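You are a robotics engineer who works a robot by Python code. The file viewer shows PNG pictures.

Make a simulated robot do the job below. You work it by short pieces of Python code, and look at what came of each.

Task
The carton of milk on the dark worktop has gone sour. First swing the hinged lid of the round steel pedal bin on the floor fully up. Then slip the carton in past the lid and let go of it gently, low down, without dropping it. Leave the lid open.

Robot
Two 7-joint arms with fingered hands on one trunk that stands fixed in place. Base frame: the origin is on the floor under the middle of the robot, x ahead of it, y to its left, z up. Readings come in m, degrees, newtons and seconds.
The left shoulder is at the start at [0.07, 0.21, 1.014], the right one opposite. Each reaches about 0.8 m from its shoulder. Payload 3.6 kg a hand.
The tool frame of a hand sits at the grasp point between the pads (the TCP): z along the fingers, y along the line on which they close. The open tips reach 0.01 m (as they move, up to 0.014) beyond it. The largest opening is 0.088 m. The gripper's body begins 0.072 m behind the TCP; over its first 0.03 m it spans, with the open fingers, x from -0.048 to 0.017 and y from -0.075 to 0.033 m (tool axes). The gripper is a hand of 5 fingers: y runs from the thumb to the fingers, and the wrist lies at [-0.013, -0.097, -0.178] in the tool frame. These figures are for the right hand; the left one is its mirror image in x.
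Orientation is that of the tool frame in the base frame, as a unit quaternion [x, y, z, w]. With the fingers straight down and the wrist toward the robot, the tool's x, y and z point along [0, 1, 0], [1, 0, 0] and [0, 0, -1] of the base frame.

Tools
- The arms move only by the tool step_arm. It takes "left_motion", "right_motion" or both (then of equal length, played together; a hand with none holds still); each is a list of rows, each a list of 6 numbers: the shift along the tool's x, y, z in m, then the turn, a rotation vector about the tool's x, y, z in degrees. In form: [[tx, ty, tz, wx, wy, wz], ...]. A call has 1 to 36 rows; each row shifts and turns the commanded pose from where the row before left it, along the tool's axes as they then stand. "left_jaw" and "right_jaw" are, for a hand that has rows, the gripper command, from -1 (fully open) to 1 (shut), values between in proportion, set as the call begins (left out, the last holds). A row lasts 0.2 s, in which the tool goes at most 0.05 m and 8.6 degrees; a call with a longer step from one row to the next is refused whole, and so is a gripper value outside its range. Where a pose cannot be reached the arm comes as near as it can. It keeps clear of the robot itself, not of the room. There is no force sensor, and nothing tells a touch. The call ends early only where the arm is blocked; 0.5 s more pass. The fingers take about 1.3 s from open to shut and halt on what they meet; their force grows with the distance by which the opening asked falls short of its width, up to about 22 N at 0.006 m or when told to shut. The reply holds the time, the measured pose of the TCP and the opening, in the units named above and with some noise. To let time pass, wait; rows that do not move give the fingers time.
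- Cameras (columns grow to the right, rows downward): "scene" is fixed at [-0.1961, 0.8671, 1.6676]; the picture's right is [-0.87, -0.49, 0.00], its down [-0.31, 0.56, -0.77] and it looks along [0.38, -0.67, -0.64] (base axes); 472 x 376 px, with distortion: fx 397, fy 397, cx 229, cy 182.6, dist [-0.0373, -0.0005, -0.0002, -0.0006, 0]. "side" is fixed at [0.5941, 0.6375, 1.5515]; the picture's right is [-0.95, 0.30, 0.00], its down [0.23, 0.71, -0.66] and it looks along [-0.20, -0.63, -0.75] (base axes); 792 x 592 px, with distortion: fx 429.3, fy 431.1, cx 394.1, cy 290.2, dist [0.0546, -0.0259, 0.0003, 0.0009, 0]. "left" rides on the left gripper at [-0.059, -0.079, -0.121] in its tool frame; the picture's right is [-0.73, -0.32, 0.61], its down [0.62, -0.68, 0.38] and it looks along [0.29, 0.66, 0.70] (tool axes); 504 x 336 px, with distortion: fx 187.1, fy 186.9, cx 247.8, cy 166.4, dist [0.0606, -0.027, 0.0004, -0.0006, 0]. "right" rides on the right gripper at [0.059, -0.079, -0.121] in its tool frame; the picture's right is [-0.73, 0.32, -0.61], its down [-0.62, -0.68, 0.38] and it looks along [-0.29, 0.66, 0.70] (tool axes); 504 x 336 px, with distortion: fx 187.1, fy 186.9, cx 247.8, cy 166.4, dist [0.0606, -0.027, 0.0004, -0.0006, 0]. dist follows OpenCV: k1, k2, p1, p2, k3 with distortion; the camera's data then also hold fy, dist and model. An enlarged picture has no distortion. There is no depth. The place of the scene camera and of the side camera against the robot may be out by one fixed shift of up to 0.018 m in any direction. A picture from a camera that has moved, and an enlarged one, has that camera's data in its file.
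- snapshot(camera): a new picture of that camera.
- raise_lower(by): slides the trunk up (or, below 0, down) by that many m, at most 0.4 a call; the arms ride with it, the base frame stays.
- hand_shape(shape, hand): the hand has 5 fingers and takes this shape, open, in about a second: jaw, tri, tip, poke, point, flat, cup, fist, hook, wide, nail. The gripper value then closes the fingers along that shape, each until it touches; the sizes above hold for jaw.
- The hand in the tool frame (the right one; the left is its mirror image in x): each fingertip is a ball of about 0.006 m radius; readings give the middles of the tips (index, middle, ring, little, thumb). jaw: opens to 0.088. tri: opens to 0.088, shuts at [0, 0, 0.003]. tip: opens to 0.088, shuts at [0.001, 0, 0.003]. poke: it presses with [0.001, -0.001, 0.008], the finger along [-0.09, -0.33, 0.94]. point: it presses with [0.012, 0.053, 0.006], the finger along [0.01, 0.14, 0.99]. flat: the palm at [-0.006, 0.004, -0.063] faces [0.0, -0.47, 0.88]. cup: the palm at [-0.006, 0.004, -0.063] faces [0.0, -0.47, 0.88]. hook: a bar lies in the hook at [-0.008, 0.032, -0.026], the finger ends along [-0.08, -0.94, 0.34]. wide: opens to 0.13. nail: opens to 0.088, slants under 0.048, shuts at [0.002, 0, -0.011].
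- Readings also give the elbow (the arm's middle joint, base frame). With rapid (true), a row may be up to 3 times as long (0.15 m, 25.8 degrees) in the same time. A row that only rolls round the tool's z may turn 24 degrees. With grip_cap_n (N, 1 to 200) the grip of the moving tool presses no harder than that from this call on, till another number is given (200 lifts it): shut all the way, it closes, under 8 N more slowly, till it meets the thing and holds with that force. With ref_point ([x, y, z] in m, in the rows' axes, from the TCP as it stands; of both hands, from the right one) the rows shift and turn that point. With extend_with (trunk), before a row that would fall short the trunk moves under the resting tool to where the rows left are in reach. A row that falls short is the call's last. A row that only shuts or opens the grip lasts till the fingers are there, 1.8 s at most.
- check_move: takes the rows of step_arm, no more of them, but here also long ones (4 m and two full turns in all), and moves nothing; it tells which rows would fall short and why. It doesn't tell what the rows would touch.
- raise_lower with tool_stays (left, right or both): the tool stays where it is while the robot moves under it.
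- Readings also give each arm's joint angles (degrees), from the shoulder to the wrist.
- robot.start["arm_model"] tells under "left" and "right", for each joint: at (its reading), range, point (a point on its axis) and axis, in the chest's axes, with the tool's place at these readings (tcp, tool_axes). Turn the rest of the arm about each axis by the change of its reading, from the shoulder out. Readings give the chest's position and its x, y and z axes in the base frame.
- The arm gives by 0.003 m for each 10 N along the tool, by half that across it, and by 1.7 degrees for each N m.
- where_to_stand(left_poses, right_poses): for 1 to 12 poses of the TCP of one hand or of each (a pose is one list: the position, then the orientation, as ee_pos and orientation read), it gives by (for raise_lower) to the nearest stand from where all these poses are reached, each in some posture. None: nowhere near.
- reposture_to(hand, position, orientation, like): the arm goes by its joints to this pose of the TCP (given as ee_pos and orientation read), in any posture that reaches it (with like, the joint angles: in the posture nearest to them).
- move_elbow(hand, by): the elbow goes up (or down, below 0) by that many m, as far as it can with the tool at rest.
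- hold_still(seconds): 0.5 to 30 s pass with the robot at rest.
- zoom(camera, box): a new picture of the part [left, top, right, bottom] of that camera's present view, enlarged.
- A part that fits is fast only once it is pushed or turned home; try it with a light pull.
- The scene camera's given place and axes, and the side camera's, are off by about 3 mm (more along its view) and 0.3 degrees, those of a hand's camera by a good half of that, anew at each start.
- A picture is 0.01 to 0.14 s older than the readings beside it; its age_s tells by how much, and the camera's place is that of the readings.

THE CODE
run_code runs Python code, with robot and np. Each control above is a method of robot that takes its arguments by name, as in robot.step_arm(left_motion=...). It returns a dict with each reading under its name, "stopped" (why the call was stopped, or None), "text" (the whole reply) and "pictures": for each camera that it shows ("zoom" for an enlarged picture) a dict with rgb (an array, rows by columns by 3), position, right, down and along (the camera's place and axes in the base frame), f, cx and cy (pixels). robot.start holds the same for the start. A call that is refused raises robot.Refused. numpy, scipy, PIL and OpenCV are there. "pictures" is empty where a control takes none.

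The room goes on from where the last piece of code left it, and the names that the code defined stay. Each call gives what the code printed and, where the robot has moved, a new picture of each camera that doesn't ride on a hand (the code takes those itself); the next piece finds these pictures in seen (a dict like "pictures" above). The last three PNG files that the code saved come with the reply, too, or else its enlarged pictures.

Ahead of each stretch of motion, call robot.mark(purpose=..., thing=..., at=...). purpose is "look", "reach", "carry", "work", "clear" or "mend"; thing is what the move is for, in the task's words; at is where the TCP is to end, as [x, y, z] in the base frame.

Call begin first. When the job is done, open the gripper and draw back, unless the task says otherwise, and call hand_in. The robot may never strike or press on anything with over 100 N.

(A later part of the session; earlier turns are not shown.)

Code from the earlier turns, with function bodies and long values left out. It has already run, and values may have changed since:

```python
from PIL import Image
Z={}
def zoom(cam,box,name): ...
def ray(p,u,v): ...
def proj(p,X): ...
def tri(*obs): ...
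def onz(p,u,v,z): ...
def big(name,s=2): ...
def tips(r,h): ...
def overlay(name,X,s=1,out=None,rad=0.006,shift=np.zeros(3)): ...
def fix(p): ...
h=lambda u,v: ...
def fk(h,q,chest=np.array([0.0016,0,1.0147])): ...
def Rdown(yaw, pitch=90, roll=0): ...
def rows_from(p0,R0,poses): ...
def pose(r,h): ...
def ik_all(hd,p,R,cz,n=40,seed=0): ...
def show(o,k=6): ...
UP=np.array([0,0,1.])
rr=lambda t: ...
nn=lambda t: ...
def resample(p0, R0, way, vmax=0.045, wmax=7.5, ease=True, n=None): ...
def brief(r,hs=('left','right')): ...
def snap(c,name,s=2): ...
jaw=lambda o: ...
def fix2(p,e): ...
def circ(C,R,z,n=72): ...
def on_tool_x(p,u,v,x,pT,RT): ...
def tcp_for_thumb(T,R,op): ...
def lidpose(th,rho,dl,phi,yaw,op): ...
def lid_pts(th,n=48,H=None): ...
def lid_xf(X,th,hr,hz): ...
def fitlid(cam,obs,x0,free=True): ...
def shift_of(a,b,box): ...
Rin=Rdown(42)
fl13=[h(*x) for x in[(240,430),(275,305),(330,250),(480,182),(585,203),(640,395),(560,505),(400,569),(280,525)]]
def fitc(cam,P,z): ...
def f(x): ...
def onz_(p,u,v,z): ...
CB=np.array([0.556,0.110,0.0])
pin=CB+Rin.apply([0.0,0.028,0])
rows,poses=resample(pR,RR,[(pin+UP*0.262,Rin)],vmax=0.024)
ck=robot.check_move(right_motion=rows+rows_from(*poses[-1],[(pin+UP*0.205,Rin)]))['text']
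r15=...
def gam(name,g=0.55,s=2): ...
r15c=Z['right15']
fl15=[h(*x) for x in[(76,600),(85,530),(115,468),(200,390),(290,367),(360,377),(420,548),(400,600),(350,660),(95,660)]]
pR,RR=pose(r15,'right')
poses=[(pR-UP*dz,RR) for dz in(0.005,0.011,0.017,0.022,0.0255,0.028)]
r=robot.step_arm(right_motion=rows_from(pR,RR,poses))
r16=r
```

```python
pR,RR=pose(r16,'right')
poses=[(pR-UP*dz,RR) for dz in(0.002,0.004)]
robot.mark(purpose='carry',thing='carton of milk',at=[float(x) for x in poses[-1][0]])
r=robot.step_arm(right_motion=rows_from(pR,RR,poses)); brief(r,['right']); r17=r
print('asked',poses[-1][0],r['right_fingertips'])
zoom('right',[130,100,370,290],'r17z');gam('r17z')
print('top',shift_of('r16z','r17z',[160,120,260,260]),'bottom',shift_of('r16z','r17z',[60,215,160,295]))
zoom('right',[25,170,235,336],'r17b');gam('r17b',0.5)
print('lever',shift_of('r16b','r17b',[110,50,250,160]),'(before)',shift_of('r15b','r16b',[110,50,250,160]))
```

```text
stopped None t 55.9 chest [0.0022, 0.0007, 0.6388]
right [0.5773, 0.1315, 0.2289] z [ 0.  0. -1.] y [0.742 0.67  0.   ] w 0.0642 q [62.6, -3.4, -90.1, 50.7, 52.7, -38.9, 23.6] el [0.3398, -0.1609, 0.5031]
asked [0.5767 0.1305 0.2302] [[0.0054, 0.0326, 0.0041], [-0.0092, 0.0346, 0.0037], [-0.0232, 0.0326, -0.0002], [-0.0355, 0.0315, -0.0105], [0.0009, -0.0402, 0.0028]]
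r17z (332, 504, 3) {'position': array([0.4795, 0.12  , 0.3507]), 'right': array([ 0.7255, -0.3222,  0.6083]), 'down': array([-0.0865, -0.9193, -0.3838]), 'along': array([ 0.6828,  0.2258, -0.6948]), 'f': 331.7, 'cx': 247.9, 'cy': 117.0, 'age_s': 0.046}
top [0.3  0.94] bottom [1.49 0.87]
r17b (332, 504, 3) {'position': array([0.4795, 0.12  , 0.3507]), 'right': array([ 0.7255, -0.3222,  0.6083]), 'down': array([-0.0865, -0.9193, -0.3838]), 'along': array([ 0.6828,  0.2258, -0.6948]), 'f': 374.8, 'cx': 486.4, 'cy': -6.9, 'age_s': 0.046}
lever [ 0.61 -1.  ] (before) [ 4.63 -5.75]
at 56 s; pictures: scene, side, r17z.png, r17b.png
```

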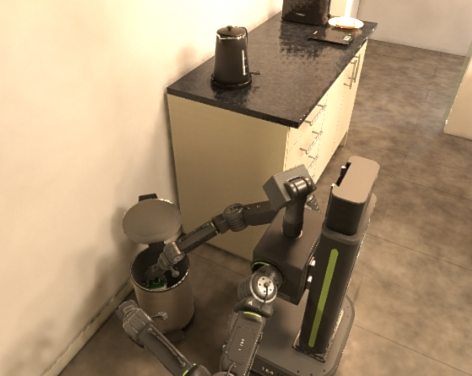

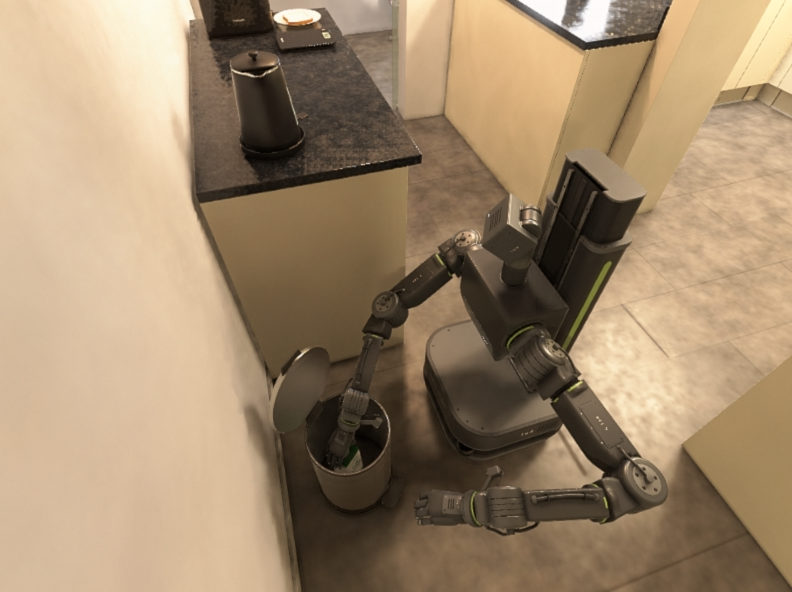

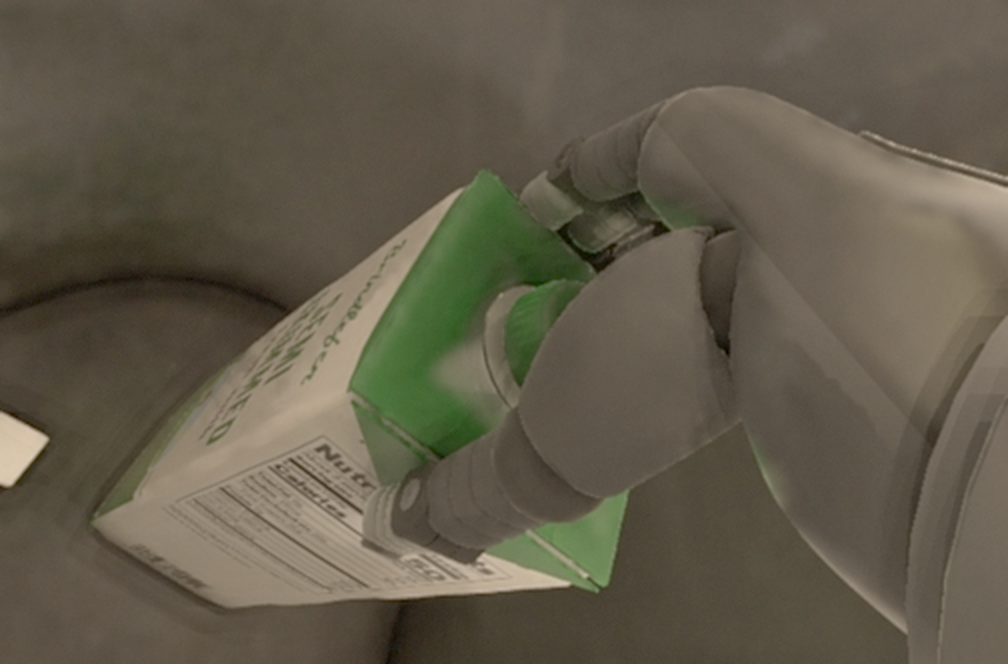

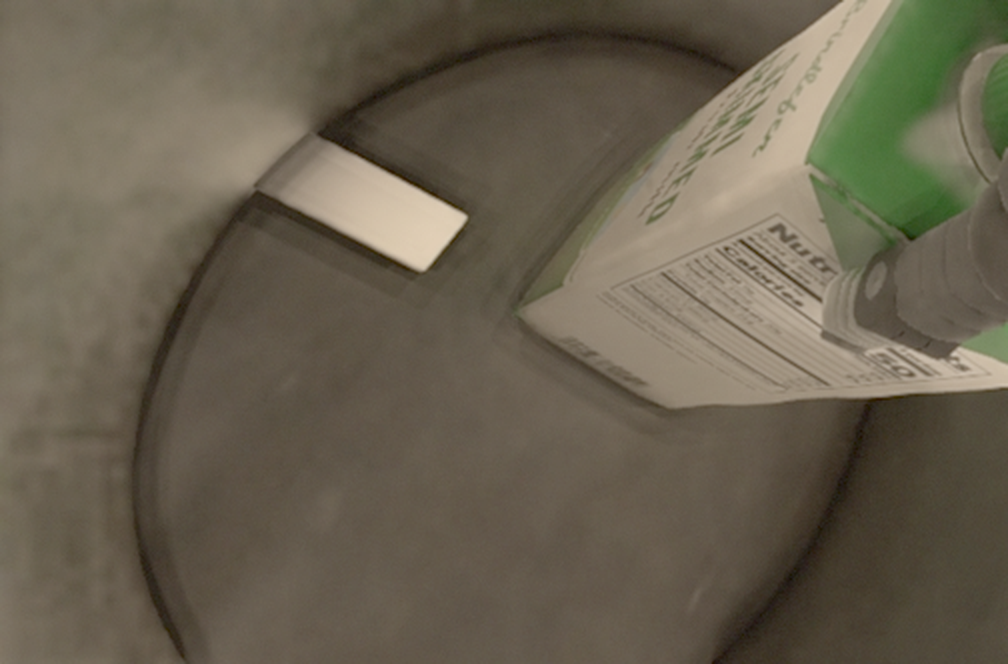

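```python
pR,RR=pose(r17,'right')
poses=[(pR-UP*dz,RR) for dz in(0.0025,0.005,0.007)]
robot.mark(purpose='carry',thing='carton of milk',at=[float(x) for x in poses[-1][0]])
r=robot.step_arm(right_motion=rows_from(pR,RR,poses)); brief(r,['right']); r18=r
print('asked',poses[-1][0],r['right_fingertips'])
zoom('right',[130,100,370,290],'r18z');gam('r18z')
print('top',shift_of('r17z','r18z',[160,120,260,260]),'bottom',shift_of('r17z','r18z',[60,215,160,295]))
zoom('right',[25,170,235,336],'r18b');gam('r18b',0.5)
print('lever',shift_of('r17b','r18b',[110,50,250,160]))
zoom('left',[290,10,490,180],'l18z');big('l18z')
print('bin',shift_of('l16z','l18z',[50,170,330,330]),'cap',shift_of('l16z','l18z',[135,185,205,230]),'wrist',shift_of('l16z','l18z',[150,0,290,140]))
```

```text
stopped None t 56.7 chest [0.0001, 0.0014, 0.6386]
right [0.578, 0.1319, 0.2278] z [ 0.  0. -1.] y [0.739 0.674 0.   ] w 0.0638 q [62.3, -3.9, -90.0, 49.5, 53.1, -38.5, 22.7] el [0.3387, -0.1595, 0.4968]
asked [0.5773 0.1315 0.2219] [[0.0054, 0.0326, 0.0041], [-0.009, 0.0336, 0.0039], [-0.0232, 0.0326, -0.0002], [-0.0355, 0.0315, -0.0105], [0.0009, -0.0402, 0.0028]]
r18z (332, 504, 3) {'position': array([0.4794, 0.1219, 0.349 ]), 'right': array([ 0.7258, -0.3196,  0.6092]), 'down': array([-0.0835, -0.9199, -0.3832]), 'along': array([ 0.6828,  0.2271, -0.6943]), 'f': 331.7, 'cx': 247.9, 'cy': 117.0, 'age_s': 0.028}
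top [ 0.92 -0.28] bottom [-0.04  0.19]
r18b (332, 504, 3) {'position': array([0.4794, 0.1219, 0.349 ]), 'right': array([ 0.7258, -0.3196,  0.6092]), 'down': array([-0.0835, -0.9199, -0.3832]), 'along': array([ 0.6828,  0.2271, -0.6943]), 'f': 374.8, 'cx': 486.4, 'cy': -6.9, 'age_s': 0.028}
lever [-1.19  0.91]
l18z (332, 504, 3) {'position': array([0.3002, 0.4041, 0.5972]), 'right': array([-0.5038, -0.5554, -0.6616]), 'down': array([-0.2252,  0.8238, -0.5201]), 'along': array([ 0.8339, -0.113 , -0.5402]), 'f': 358.7, 'cx': -23.9, 'cy': 305.6, 'age_s': 0.026}
bin [0.35 0.22] cap [0.92 3.71] wrist [0.62 6.47]
at 57 s; pictures: scene, side, r18z.png, r18b.png, l18z.png
```

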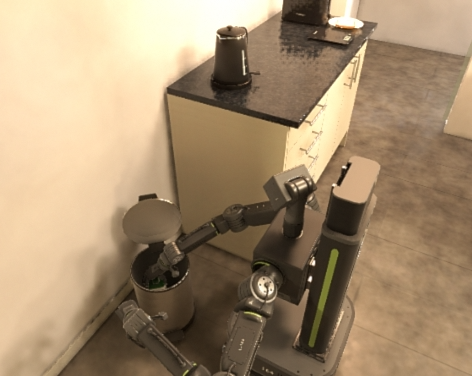

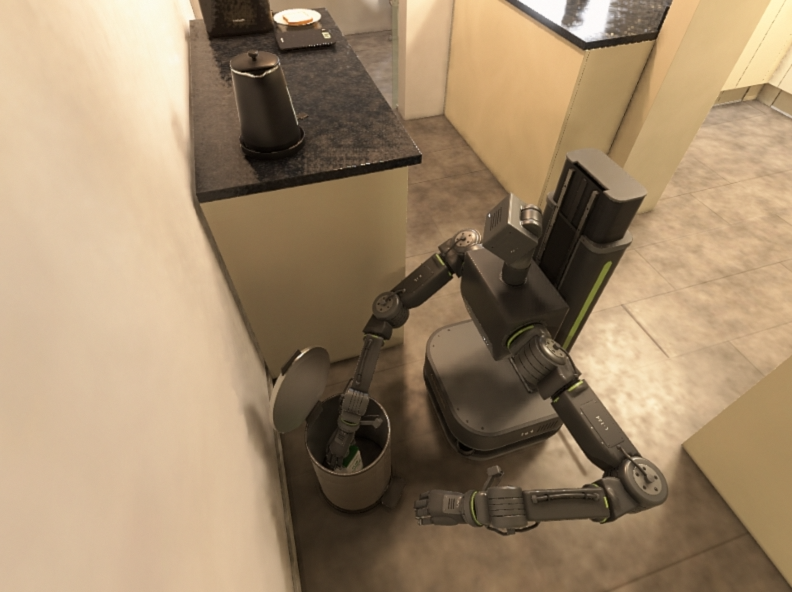

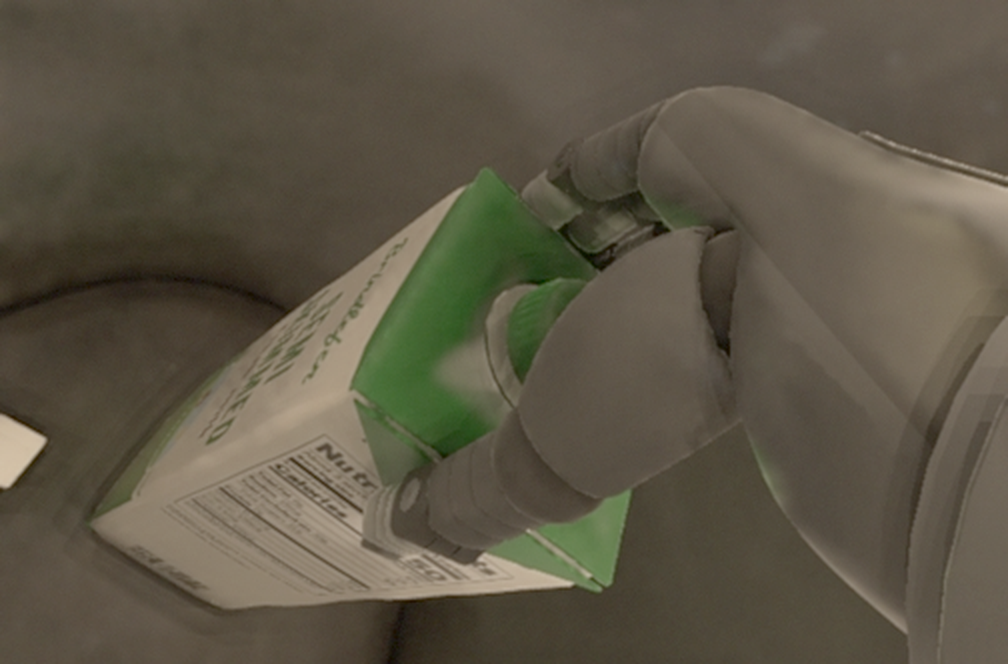

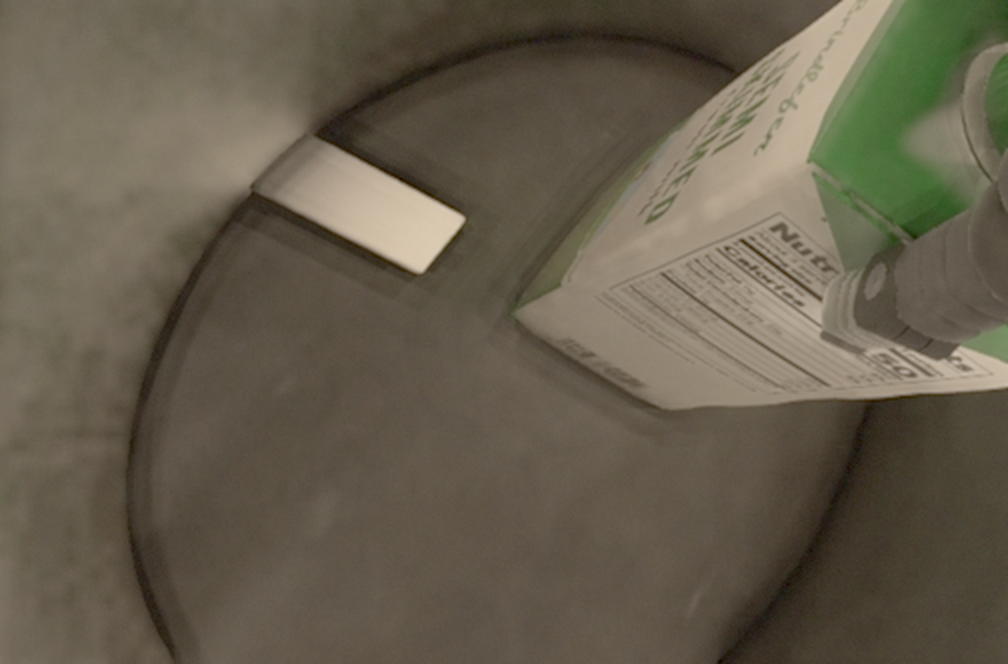

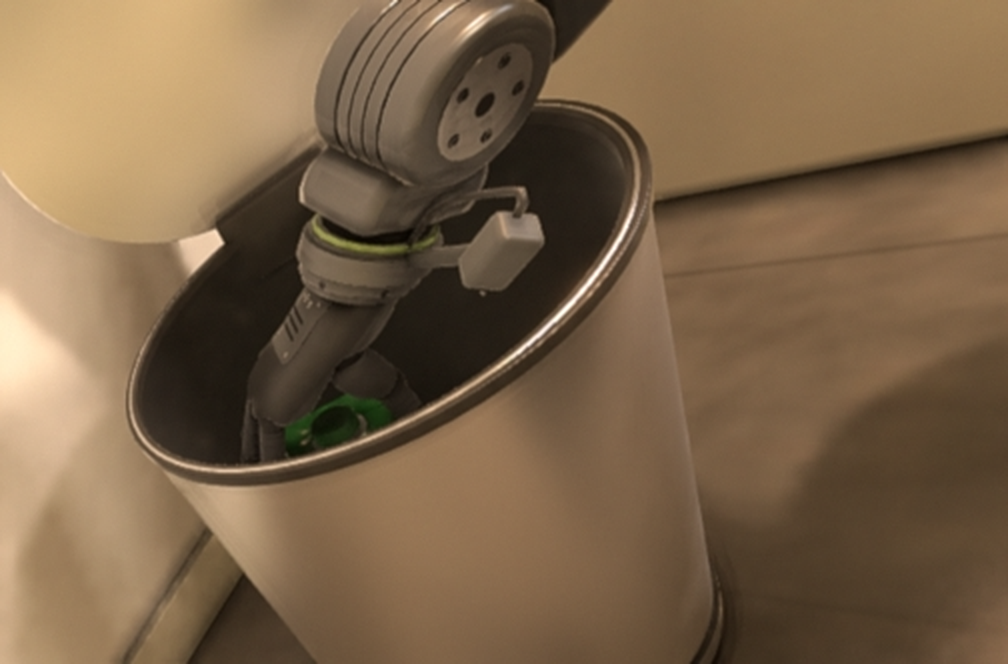

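```python
robot.mark(purpose='clear',thing='carton of milk',at=[0.576,0.130,0.228])
r=robot.step_arm(right_motion=[[0,-0.001,-0.002,0,0,0],[0,-0.002,-0.001,0,0,0],[0,0,0,0,0,0]],right_jaw=-1); brief(r,['right']); r19=r
print(r['right_fingertips'])
zoom('right',[130,100,370,290],'r19z');gam('r19z')
zoom('side',[295,385,400,485],'b_side19');gam('b_side19',0.7,1)
```

```text
stopped None t 58.0 chest [0.0016, 0.0017, 0.6392]
right [0.5767, 0.1283, 0.2254] z [ 0.002 -0.001 -1.   ] y [0.742 0.67  0.001] w 0.0858 q [62.1, -3.0, -90.2, 51.0, 52.1, -38.7, 23.8] el [0.3416, -0.165, 0.4981]
[[0.0053, 0.0505, 0.0016], [-0.0084, 0.0514, 0.0028], [-0.023, 0.0504, -0.0004], [-0.0366, 0.0487, -0.0161], [0.0001, -0.0518, 0.0007]]
r19z (332, 504, 3) {'position': array([0.4779, 0.1179, 0.3464]), 'right': array([ 0.7252, -0.322 ,  0.6086]), 'down': array([-0.0863, -0.9194, -0.3835]), 'along': array([ 0.6832,  0.2256, -0.6946]), 'f': 331.7, 'cx': 247.9, 'cy': 117.0, 'age_s': 0.023}
b_side19 (588, 792, 3) {'position': array([0.5941, 0.6375, 1.5515]), 'right': array([-0.9533,  0.3019,  0.    ]), 'down': array([ 0.2257,  0.7129, -0.664 ]), 'along': array([-0.2004, -0.633 , -0.7478]), 'f': 2571.0, 'cx': 673.7, 'cy': -562.6, 'age_s': 0.079}
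at 58 s; pictures: scene, side, r19z.png, b_side19.png
```

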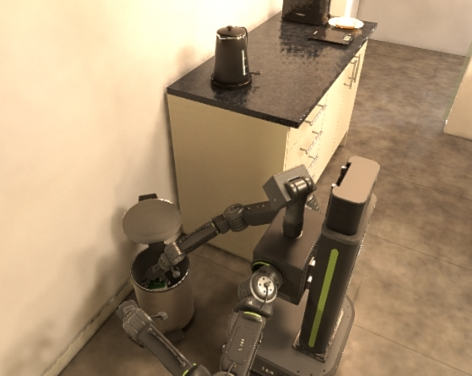

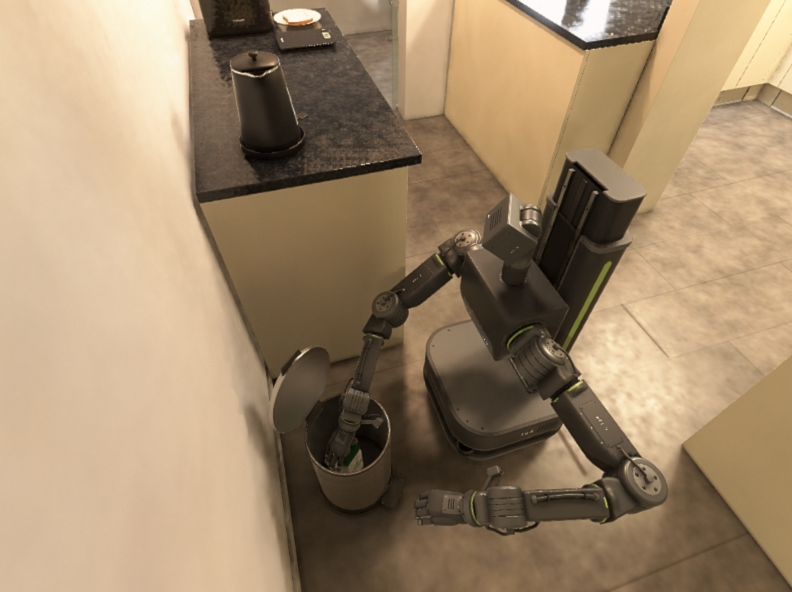

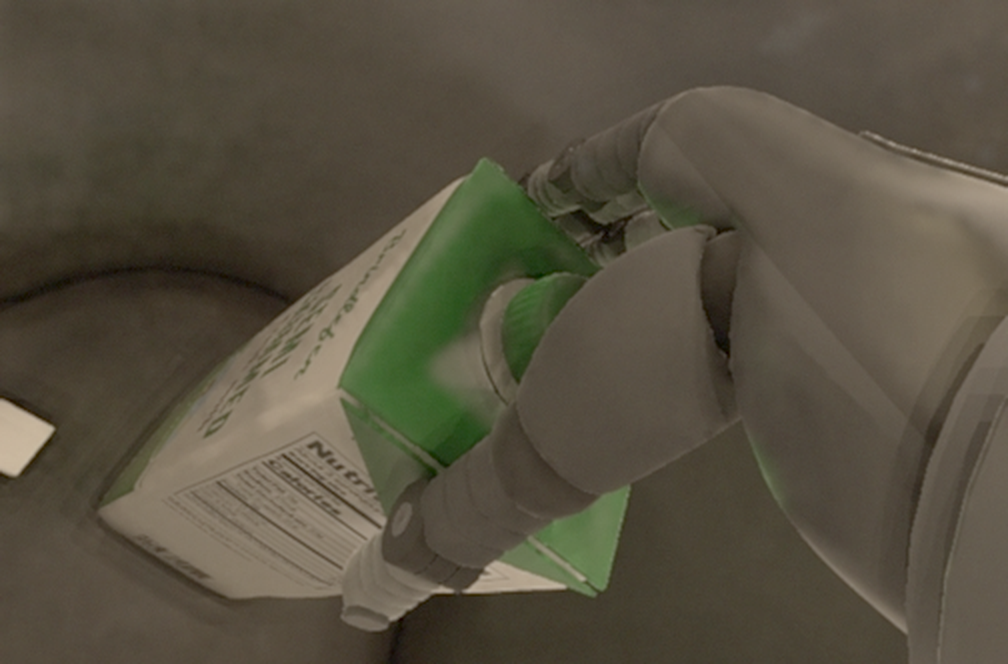

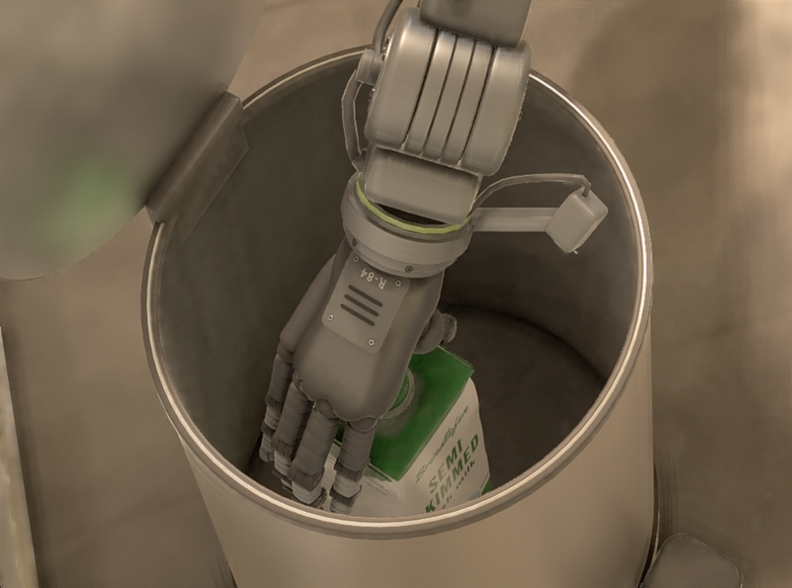

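```python
pR,RR=pose(r19,'right')
end=np.array([0.535,0.16,0.545])
rows1=rows_from(pR,RR,[(pR+UP*dz,RR) for dz in(0.006,0.018,0.038,0.068,0.105,0.145)])
rows2,_=resample(pR+UP*0.145,RR,[(pR+UP*0.19+np.array([-0.004,0.003,0]),RR),(end,Rdown(42))],vmax=0.04,ease=False)
rows2=rows2[:-1]+[list(np.array(rows2[-1])*.65),list(np.array(rows2[-1])*.35)]
ck=robot.check_move(right_motion=rows1+rows2)['text'];print(ck)
if ck.startswith('every'):
    robot.mark(purpose='clear',thing='carton of milk',at=[float(x) for x in end])
    r=robot.step_arm(right_motion=rows1+rows2); brief(r); r20=r
snap('right','right20');gam('right20',0.7)
zoom('side',[260,345,440,515],'b_side20')
print('rim',shift_of('b_side6','b_side20',[240,380,400,480]),'pedal',shift_of('b_side6','b_side20',[480,440,610,580]),'lid',shift_of('b_side6','b_side20',[100,150,260,320]))
zoom('side',[180,0,430,210],'top20')
```

```text
every row is in reach
right fingertips at the last pose, as now bent (base frame): [[0.567, 0.197, 0.543], [0.577, 0.187, 0.541], [0.586, 0.177, 0.545], [0.594, 0.166, 0.561], [0.495, 0.126, 0.544]]
stopped None t 61.1 chest [0.0015, 0.0012, 0.6372]
left [0.4188, 0.4083, 0.4957] z [ 0.19  -0.099 -0.977] y [ 0.863 -0.457  0.214] w 0.0403 q [119.4, 106.9, -110.4, 117.6, 101.2, -53.5, -19.6] el [0.0184, 0.5121, 0.5958]
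right [0.5335, 0.1601, 0.546] z [ 0.002 -0.001 -1.   ] y [0.742 0.67  0.001] w 0.0827 q [97.2, 1.4, -83.1, 77.4, 73.7, -68.1, 37.4] el [0.3746, -0.1894, 0.6759]
b_side20 (588, 792, 3) {'position': array([0.5941, 0.6375, 1.5515]), 'right': array([-0.9533,  0.3019,  0.    ]), 'down': array([ 0.2257,  0.7129, -0.664 ]), 'along': array([-0.2004, -0.633 , -0.7478]), 'f': 1513.5, 'cx': 550.3, 'cy': -191.4, 'age_s': 0.092}
rim [0.09 0.71] pedal [-0.4   0.96] lid [-0.17  1.2 ]
top20 (588, 792, 3) {'position': array([0.5941, 0.6375, 1.5515]), 'right': array([-0.9533,  0.3019,  0.    ]), 'down': array([ 0.2257,  0.7129, -0.664 ]), 'along': array([-0.2004, -0.633 , -0.7478]), 'f': 1232.3, 'cx': 648.3, 'cy': 814.2, 'age_s': 0.092}
at 61 s; pictures: scene, side, right20.png, b_side20.png, top20.png
```

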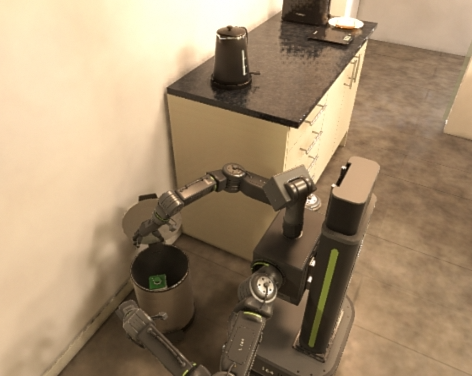

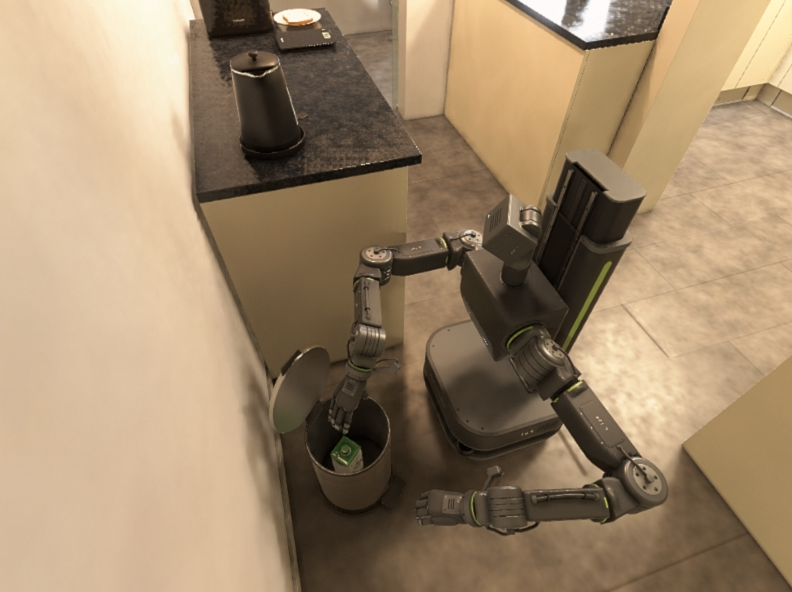

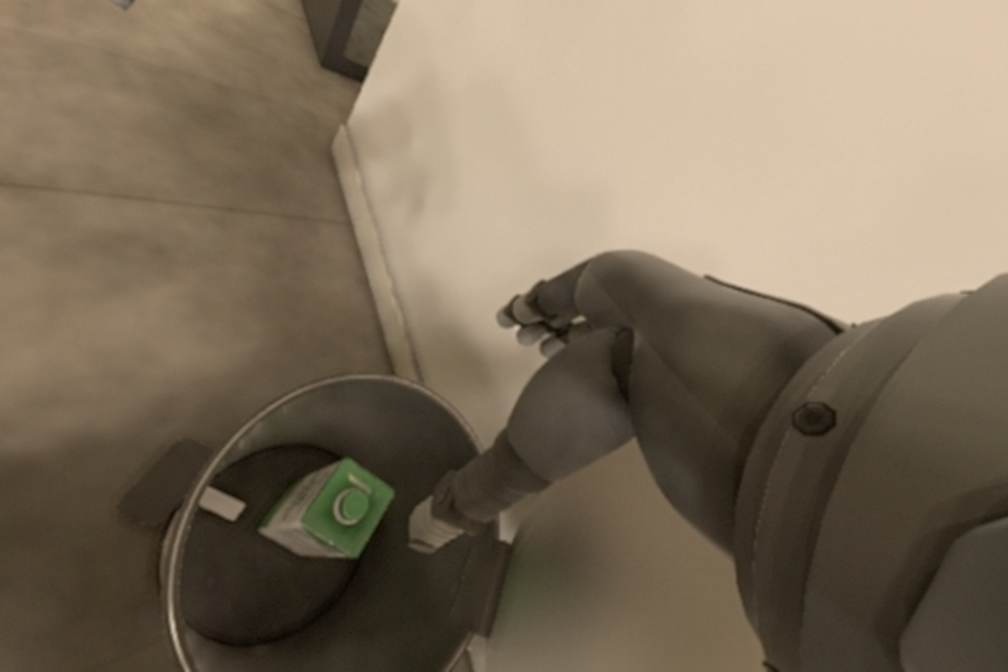

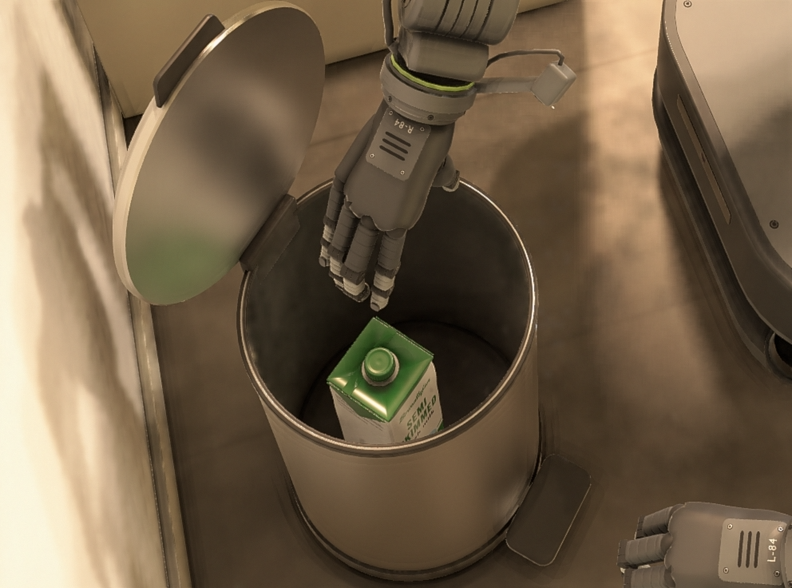

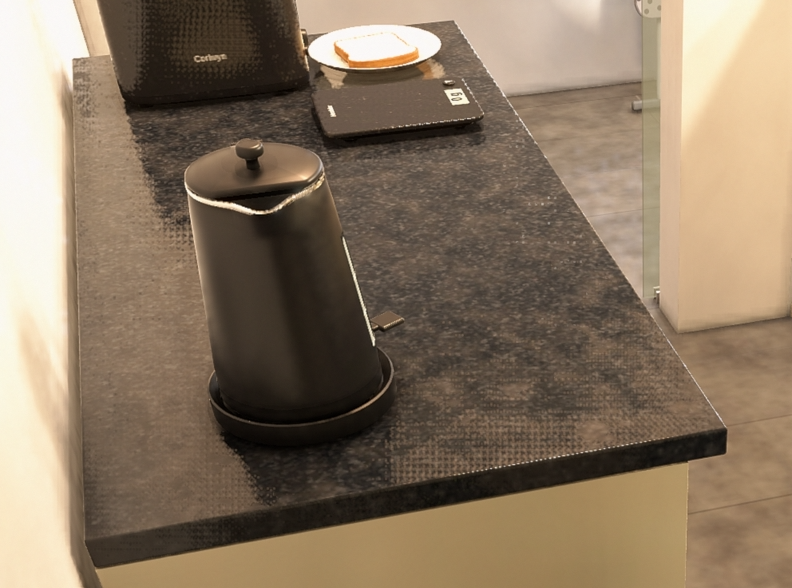

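Request:
hand_in()

```text
Handed in.
```

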